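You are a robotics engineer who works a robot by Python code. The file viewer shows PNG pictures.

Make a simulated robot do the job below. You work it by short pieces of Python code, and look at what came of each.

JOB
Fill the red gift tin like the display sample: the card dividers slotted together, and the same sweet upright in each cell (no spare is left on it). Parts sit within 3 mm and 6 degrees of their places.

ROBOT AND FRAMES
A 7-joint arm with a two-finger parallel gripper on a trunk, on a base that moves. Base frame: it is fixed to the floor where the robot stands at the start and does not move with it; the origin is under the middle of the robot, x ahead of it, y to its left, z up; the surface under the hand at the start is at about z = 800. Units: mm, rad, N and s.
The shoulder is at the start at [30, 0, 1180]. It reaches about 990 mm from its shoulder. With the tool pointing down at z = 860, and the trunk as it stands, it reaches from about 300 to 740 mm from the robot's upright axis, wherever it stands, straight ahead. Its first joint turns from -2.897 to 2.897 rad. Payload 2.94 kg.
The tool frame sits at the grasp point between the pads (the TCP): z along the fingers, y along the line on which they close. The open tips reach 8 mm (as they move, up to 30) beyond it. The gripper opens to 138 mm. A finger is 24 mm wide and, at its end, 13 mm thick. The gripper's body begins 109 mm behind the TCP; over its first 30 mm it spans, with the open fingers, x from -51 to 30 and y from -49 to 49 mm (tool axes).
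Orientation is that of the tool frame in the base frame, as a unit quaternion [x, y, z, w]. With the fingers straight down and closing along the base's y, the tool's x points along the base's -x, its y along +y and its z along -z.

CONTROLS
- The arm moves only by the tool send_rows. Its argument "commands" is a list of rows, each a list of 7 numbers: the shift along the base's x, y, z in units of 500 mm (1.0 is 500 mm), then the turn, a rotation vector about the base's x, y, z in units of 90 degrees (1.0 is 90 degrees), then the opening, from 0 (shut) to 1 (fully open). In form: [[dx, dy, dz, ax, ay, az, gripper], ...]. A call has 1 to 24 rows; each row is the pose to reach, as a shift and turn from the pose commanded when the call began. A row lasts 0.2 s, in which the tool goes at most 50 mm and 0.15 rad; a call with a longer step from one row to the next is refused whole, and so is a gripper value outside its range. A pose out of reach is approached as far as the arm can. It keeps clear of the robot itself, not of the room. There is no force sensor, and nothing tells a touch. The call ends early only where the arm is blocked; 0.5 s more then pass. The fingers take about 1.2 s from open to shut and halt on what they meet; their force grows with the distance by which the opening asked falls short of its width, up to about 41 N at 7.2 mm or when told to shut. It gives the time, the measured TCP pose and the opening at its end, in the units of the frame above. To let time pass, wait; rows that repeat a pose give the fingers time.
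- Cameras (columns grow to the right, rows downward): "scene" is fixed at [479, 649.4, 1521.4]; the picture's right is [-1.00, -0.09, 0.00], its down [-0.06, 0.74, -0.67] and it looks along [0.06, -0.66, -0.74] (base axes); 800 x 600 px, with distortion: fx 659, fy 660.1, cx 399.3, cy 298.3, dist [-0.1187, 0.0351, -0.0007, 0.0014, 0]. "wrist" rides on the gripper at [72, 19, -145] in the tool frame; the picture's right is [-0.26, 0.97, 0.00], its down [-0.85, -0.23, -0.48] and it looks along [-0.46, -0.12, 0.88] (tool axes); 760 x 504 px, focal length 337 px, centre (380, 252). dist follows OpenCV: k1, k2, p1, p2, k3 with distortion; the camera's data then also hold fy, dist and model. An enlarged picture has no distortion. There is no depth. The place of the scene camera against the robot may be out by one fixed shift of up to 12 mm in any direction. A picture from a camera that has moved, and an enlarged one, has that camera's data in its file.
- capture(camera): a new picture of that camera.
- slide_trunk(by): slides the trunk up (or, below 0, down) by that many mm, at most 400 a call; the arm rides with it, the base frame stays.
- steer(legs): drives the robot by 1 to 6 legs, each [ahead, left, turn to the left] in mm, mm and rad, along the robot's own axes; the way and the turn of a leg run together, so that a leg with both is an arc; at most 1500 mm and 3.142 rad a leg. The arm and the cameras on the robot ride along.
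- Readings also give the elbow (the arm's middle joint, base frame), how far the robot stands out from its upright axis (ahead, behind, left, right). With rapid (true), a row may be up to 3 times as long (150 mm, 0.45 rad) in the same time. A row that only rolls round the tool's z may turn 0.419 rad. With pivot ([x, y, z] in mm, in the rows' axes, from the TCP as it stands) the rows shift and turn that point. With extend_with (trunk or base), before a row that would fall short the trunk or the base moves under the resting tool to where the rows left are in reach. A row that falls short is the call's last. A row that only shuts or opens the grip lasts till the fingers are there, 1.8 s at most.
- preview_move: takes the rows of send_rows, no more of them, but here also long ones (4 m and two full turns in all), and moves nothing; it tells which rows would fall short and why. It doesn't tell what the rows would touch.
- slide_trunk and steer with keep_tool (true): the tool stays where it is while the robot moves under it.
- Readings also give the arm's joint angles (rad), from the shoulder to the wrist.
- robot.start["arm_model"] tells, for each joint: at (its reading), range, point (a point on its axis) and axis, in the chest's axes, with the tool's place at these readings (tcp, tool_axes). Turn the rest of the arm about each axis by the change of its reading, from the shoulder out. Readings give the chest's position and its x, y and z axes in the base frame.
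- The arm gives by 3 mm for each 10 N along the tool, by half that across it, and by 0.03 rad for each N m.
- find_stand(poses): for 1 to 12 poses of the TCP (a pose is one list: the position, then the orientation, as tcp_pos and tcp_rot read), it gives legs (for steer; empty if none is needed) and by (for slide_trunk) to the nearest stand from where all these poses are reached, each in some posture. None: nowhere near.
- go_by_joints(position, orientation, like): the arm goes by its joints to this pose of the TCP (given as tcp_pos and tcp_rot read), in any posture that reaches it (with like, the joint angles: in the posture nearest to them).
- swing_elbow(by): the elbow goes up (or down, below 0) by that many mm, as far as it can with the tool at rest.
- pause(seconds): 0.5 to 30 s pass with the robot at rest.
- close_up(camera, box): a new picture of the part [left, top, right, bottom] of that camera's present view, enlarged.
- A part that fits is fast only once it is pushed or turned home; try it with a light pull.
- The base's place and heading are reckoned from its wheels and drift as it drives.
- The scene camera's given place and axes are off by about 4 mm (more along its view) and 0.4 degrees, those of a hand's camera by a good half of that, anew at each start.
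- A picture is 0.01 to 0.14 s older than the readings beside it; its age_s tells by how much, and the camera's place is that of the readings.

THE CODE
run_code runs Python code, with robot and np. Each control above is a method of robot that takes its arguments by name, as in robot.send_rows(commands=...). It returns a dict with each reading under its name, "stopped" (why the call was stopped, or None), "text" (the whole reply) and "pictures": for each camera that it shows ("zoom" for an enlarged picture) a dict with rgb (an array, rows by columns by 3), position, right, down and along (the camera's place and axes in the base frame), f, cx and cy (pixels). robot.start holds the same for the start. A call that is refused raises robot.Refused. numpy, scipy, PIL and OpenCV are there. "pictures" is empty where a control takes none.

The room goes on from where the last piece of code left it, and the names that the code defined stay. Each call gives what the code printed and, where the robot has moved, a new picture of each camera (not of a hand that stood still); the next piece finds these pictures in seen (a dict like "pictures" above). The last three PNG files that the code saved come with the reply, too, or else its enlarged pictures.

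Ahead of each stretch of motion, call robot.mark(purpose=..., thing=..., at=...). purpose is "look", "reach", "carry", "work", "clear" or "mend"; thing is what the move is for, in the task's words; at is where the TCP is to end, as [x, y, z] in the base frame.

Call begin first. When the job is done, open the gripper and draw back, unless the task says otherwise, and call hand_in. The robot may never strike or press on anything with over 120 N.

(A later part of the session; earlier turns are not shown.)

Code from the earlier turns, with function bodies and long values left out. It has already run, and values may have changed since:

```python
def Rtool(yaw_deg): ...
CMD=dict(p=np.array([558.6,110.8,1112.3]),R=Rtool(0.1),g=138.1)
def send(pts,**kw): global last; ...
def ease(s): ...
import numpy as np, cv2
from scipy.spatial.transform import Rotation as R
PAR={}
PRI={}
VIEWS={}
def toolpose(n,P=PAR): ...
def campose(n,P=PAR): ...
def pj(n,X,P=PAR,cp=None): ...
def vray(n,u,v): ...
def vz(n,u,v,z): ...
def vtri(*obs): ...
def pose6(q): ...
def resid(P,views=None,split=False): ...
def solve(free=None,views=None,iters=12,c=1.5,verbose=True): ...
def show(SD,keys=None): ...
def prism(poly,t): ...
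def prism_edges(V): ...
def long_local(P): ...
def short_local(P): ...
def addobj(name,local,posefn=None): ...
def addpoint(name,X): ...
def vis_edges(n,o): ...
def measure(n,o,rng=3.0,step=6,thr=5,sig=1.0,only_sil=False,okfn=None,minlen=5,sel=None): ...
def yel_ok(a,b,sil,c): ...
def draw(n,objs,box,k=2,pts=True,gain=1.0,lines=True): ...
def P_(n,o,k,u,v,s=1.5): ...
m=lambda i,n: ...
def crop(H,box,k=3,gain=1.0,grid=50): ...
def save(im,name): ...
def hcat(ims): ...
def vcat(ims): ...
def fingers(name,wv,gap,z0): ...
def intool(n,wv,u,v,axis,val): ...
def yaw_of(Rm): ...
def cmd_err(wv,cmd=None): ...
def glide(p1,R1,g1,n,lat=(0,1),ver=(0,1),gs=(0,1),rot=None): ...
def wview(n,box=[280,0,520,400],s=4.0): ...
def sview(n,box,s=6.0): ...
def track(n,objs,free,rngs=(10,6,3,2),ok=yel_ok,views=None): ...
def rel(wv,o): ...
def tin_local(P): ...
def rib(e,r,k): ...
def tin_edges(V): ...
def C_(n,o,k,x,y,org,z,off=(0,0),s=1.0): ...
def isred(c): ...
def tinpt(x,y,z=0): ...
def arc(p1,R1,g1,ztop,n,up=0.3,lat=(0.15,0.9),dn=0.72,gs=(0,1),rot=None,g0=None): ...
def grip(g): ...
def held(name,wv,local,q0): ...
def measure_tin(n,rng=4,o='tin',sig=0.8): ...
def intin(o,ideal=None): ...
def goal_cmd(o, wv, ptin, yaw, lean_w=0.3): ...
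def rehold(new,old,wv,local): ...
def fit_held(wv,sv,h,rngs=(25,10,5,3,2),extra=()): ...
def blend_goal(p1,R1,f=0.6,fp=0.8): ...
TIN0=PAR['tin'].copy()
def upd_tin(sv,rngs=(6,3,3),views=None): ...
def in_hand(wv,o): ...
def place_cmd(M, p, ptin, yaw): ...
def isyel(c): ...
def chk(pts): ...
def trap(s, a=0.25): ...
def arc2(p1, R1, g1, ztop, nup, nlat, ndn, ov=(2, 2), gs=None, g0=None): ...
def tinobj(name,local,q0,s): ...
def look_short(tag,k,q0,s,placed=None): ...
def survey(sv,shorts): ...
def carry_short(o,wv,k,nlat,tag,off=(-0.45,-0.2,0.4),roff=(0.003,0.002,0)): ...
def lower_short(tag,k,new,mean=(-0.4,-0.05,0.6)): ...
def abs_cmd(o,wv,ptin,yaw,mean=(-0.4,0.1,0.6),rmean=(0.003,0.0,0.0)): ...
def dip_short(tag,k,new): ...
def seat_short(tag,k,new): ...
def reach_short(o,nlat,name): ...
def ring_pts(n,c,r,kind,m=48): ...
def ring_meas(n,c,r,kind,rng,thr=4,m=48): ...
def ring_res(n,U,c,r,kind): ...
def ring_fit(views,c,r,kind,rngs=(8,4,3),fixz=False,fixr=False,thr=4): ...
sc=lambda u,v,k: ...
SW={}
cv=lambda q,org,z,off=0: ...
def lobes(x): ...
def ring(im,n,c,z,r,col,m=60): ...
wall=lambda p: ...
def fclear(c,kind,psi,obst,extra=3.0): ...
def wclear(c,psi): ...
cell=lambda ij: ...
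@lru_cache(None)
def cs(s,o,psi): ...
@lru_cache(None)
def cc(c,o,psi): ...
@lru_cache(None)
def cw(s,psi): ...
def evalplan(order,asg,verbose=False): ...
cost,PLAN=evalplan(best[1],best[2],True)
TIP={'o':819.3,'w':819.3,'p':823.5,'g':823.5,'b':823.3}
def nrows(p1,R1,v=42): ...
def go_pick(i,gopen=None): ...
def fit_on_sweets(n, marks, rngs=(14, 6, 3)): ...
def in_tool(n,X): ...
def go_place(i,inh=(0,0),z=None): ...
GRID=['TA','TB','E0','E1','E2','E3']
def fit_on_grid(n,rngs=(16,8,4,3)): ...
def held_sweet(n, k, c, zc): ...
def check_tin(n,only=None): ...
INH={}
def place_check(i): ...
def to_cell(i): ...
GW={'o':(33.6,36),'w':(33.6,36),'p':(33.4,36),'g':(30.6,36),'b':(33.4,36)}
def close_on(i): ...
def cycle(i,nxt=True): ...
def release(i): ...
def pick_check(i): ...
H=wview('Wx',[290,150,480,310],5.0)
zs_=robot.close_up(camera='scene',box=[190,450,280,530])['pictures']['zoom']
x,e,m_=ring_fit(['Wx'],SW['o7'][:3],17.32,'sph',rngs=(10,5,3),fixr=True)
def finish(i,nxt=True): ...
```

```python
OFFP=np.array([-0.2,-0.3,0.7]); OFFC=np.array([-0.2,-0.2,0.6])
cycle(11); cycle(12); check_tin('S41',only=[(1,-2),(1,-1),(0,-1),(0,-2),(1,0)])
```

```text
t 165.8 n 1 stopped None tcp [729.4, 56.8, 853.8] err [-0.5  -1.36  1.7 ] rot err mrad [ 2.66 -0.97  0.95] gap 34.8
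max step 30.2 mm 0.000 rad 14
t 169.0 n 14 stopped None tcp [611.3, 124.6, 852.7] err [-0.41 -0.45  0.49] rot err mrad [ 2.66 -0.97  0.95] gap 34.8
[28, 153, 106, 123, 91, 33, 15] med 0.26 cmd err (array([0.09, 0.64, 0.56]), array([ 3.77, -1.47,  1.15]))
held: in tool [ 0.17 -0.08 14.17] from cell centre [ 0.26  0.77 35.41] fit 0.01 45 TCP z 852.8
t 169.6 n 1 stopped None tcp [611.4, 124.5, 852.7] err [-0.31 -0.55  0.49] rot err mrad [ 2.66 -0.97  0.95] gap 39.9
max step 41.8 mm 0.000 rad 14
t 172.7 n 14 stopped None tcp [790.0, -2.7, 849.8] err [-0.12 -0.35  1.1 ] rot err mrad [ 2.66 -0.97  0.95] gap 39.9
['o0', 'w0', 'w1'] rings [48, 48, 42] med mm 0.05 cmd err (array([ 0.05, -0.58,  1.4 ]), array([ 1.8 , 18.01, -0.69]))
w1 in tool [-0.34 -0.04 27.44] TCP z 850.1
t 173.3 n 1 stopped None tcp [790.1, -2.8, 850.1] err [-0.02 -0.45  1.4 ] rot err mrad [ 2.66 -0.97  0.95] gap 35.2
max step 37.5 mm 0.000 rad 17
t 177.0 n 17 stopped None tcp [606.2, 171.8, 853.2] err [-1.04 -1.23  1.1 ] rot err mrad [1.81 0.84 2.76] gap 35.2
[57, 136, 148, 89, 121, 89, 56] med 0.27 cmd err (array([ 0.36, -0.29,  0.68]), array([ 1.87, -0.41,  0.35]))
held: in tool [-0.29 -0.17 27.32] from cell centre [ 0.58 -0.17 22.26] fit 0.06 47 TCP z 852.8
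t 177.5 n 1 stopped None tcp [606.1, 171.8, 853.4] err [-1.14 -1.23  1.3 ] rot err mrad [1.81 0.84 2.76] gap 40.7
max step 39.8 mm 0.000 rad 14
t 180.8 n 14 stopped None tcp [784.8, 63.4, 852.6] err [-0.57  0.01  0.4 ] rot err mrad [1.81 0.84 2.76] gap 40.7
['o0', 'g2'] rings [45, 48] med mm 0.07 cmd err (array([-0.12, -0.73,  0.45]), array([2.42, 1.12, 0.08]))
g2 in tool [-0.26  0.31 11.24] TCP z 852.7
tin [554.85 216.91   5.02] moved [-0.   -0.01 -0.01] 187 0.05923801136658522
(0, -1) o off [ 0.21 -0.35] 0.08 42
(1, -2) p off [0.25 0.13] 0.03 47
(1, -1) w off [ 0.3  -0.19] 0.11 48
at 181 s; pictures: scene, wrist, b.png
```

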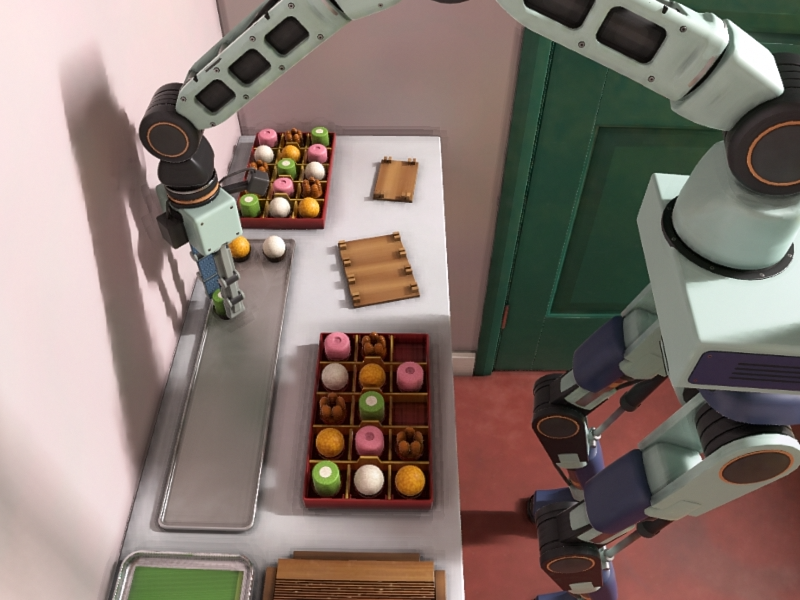

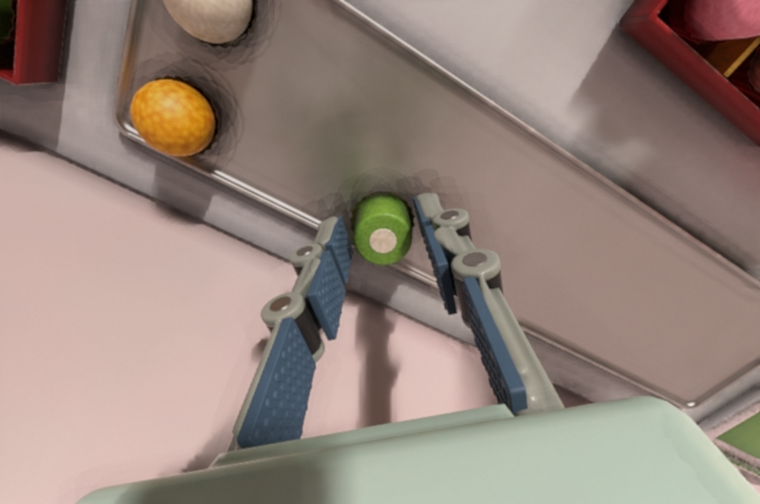

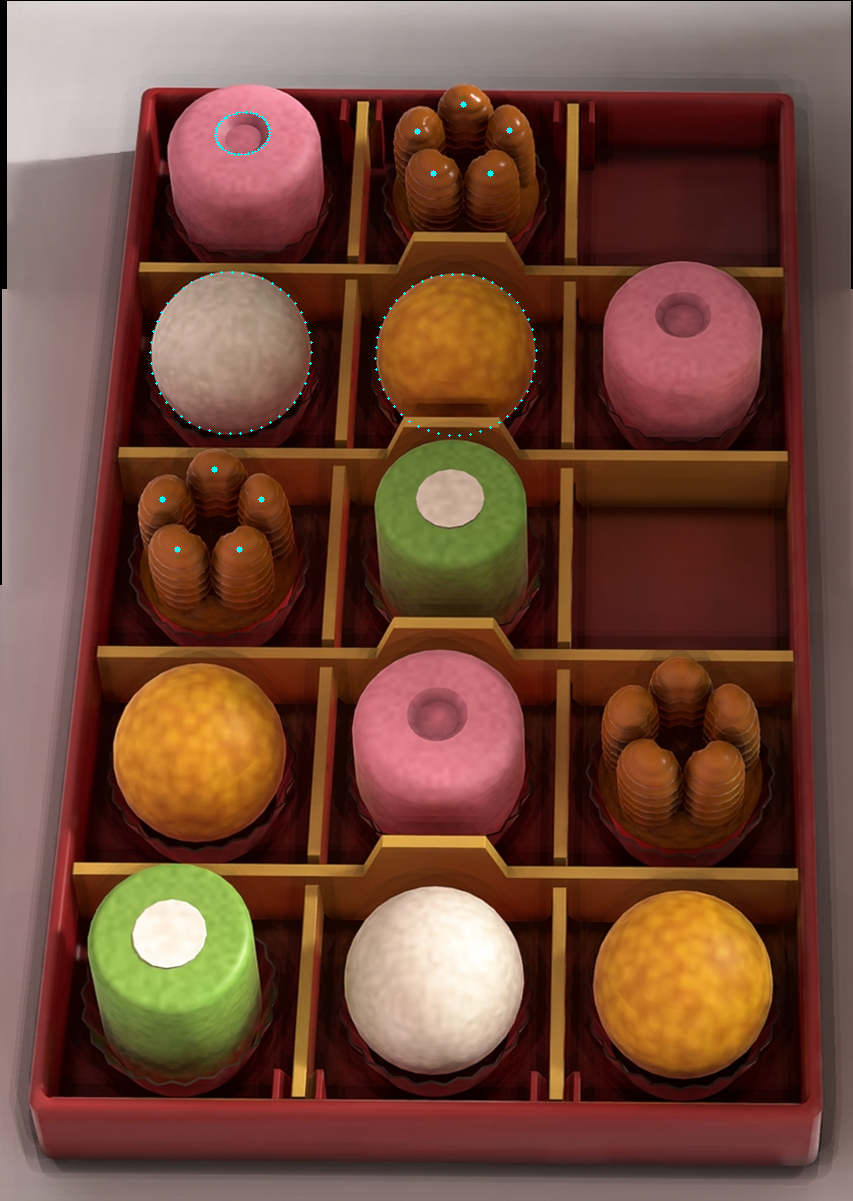

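```python
cycle(13); cycle(14,nxt=False)
tgt=np.array([500,40,1010.]); Rg=Rtool(30)
p0=CMD['p'].copy(); R0=CMD['R']; rv=(Rg*R0.inv()).as_rotvec(); pts=[]; n=11
for i in range(1,n+1):
    a=trap((i-3)/(n-3),0.35); p=p0+(tgt-p0)*a; p[2]=p0[2]+(tgt[2]-p0[2])*ease(i/n)
    pts.append((p,R.from_rotvec(rv*a)*R0,40.4+(138.1-40.4)*float(np.clip((i-4)/6,0,1))))
chk(pts); print([tuple(np.round(p[0]).astype(int).tolist()) for p in pts])
robot.mark(purpose='clear',thing='red gift tin',at=[float(x) for x in tgt]); send(pts)
check_tin('S42')
```

```text
t 181.3 n 1 stopped None tcp [784.9, 63.4, 852.5] err [-0.47  0.01  0.3 ] rot err mrad [1.81 0.84 2.76] gap 34.4
max step 36.7 mm 0.000 rad 18
t 185.2 n 18 stopped None tcp [514.2, 116.1, 852.6] err [-0.84 -0.24  0.45] rot err mrad [1.81 0.84 2.76] gap 34.4
[7, 86, 66, 73, 62, 43, 18] med 0.2 cmd err (array([0.26, 0.06, 0.54]), array([2.27, 2.95, 0.38]))
held: in tool [-0.72 -0.19 12.  ] from cell centre [ 0.84  0.52 37.5 ] fit 0.04 48 TCP z 852.7
t 185.8 n 1 stopped None tcp [514.2, 116.1, 852.8] err [-0.84 -0.24  0.65] rot err mrad [1.81 0.84 2.76] gap 40.3
max step 38.0 mm 0.000 rad 17
t 189.5 n 17 stopped None tcp [741.4, -57.9, 848.8] err [ 0.77 -0.58  0.1 ] rot err mrad [1.81 0.84 2.76] gap 40.3
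['w0'] rings [40] med mm 0.07 cmd err (array([ 0.11, -0.42,  0.5 ]), array([1.25, 0.73, 0.72]))
w0 in tool [ 0.12  0.28 26.52] TCP z 849.2
t 190.1 n 1 stopped None tcp [741.5, -57.9, 849.0] err [ 0.87 -0.58  0.3 ] rot err mrad [1.81 0.84 2.76] gap 34.9
max step 36.7 mm 0.000 rad 21
t 194.6 n 21 stopped None tcp [506.2, 211.5, 852.0] err [-0.6  -1.62 -0.1 ] rot err mrad [1.81 0.84 2.76] gap 34.9
[39, 102, 114, 106, 37, 82, 66] med 0.26 cmd err (array([ 0.01, -0.15,  0.5 ]), array([3.79, 2.61, 1.15]))
held: in tool [ 0.11 -0.15 26.89] from cell centre [ 0.2   0.11 22.5 ] fit 0.05 47 TCP z 852.6
t 195.3 n 1 stopped None tcp [506.4, 211.6, 852.1] err [-0.4  -1.52  0.  ] rot err mrad [1.81 0.84 2.76] gap 40.3
max step 39.3 mm 0.067 rad 11
[(507, 213, 856), (507, 213, 866), (507, 213, 881), (507, 207, 900), (506, 189, 920), (505, 160, 942), (503, 127, 963), (502, 93, 981), (501, 64, 996), (500, 46, 1006), (500, 40, 1010)]
t 198.0 n 11 stopped None tcp [499.3, 38.4, 1011.5] err [-0.7 -1.6  1.5] rot err mrad [ 6.83 -2.31  2.24] gap 137.7
tin [554.85 216.9    5.02] moved [-0.   -0.01 -0.  ] 180 0.05387512605439336
(0, -1) o off [ 0.22 -0.34] 0.08 42
(0, 2) w off [-0.69 -0.51] 0.06 48
(0, 1) p off [ 0.1 -0.7] 0.02 48
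(0, 0) g off [-0.79 -0.03] 0.07 48
(1, 2) g off [-0.04 -0.11] 0.08 48
(-1, 2) o off [ 0.08 -0.18] 0.08 48
(1, 1) o off [-0.45 -0.44] 0.08 48
(-1, -1) p off [-0.16 -0.33] 0.01 48
(1, -2) p off [0.26 0.14] 0.03 47
(1, -1) w off [ 0.31 -0.18] 0.11 48
(-1, -2) g off [ 0.04 -0.04] 0.07 48
(-1, 0) w off [0.04 0.16] 0.09 48
at 198 s; pictures: scene, wrist, b.png
```

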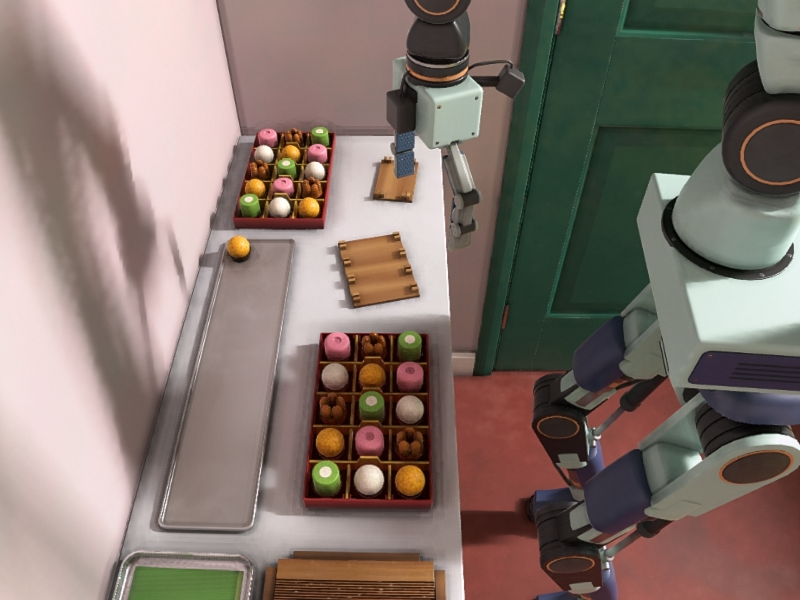

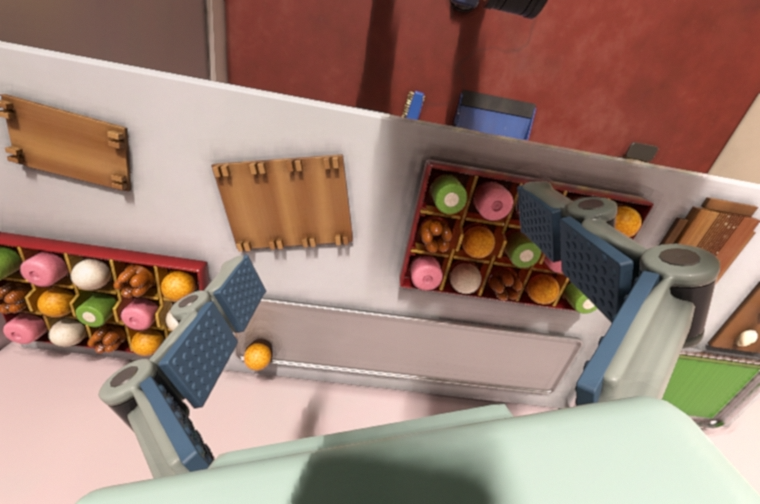

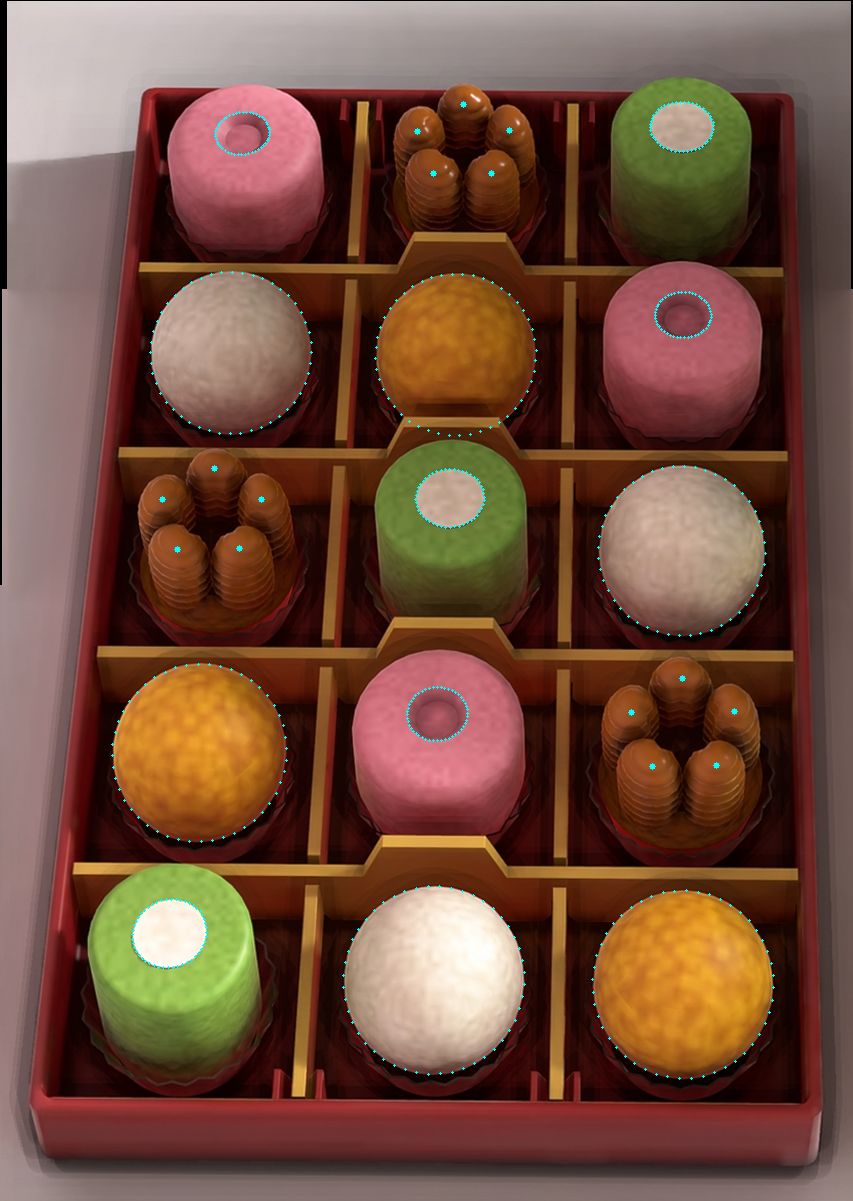

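```python
HF=wview('WF',[385,140,665,330],5.0); fit_on_grid('WF',rngs=(12,6,3,2.5))
for o in GRID: PRI[o]=(PAR[o].copy(),np.array([1,1,1,0.5,2,0.5]))
for rg in (3,2):
    for n in ('WF','S42'):
        for o in GRID: measure(n,o,rg,okfn=yel_ok,sig=0.6)
    solve(free=GRID+['TWF'],views=['WF','S42'],verbose=False)
for o in GRID: intin(o)
HP2=sview('SP2',[225,118,345,270],6.0); old=PAR['smp'].copy()
for rg in (4,3): measure_tin('SP2',rg,o='smp'); solve(free=['smp'],views=['SP2'],verbose=False)
print('sample moved',(PAR['smp']-old)[[0,1,3]],'tin moved in all',(PAR['tin']-TIN0)[[0,1,3]])
x,e,m_=ring_fit(['SP2'],SW['o0'][:3],17.3,'sph',fixz=True,fixr=True); print('spare moved',x[:2]-SW['o0'][:2])
a=HP2['rgb']; b=VIEWS['S42']['H']['rgb']
save(hcat([a,cv2.resize(b,None,fx=0.78,fy=0.78,interpolation=cv2.INTER_AREA)]),'a.png'); save(HF['rgb'],'b.png')
```

```text
[62, 84, 134, 104, 90, 49, 36] med 0.17 cmd err (array([-0.29, -0.6 ,  1.46]), array([ 4.65, -0.21,  1.26]))
TA in tin: top centre [-24.13   0.24  17.97] yaw 90.11 lean 0.68 bottom ends [ -24.12 -119.01    0.15] [-24.58 119.41  -0.35]
TB in tin: top centre [24.    0.17 18.03] yaw 90.01 lean -0.68 bottom ends [  24.24 -119.05    0.06] [ 24.2  119.36  -0.14]
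E0 in tin: top centre [ -0.08 -72.3   18.12] yaw 0.18 lean 0.13 bottom ends [-70.82 -72.48  -0.11] [ 70.75 -72.04   0.23]
E1 in tin: top centre [ -0.04 -24.03  18.17] yaw 0.32 lean 0.07 bottom ends [-70.76 -24.41  -0.12] [ 70.81 -23.61   0.33]
E2 in tin: top centre [-0.12 24.31 18.2 ] yaw 0.26 lean 0.08 bottom ends [-70.88  24.01   0.02] [70.69 24.66  0.24]
E3 in tin: top centre [-0.02 73.02 18.29] yaw 0.07 lean 0.24 bottom ends [-70.81  73.     0.24] [70.76 73.19  0.21]
sample moved [ 0.    0.01 -0.01] tin moved in all [ 0.28 -0.28  0.09]
spare moved [ 0.15 -0.05]
at 198 s; pictures: a.png, b.png
```

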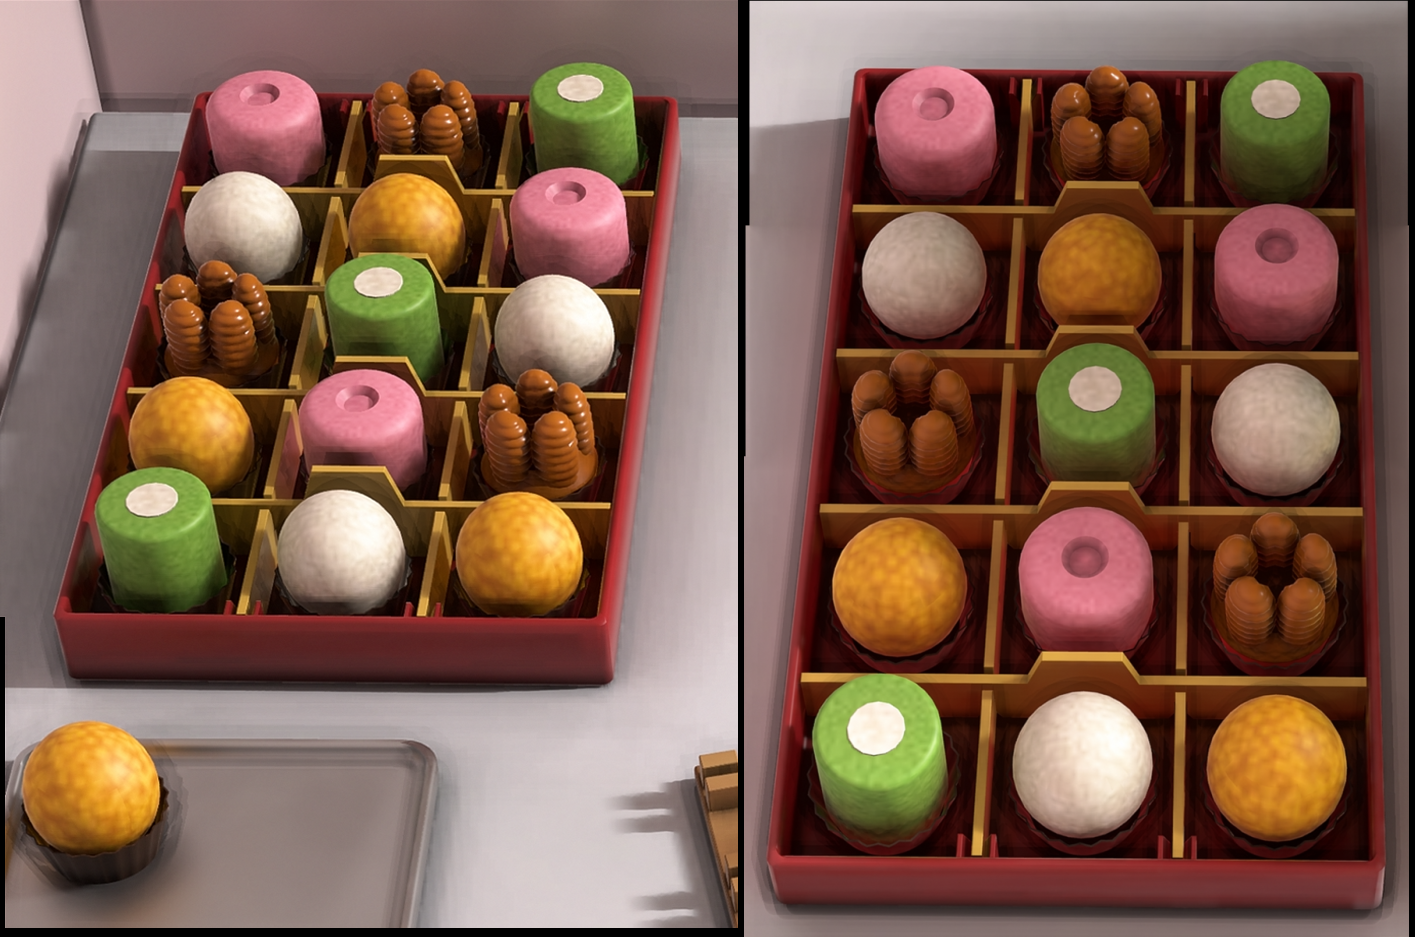

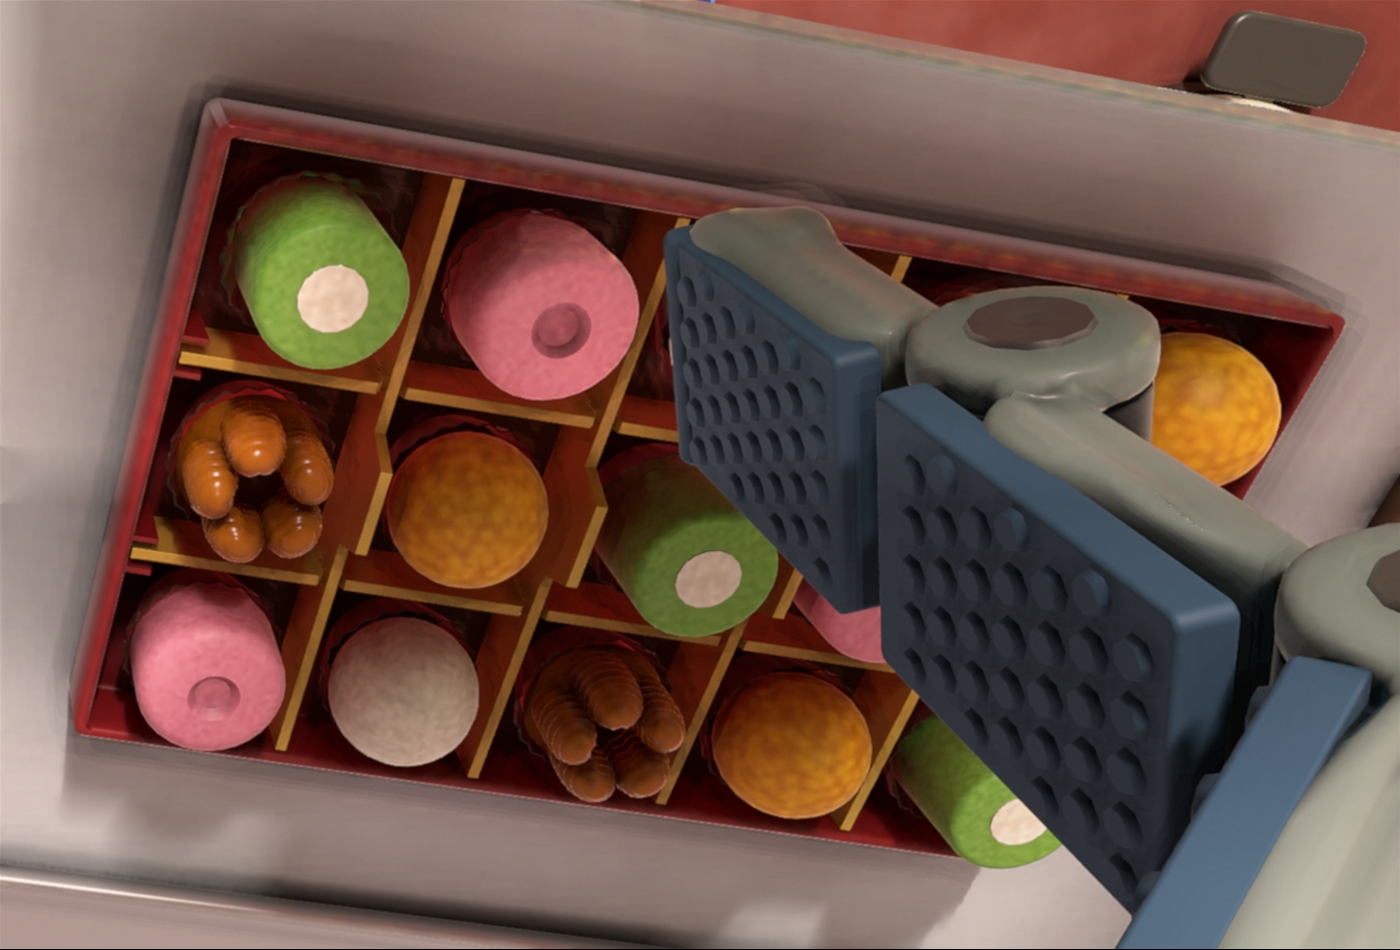

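Request:
hand_in()

```text
Handed in.
```

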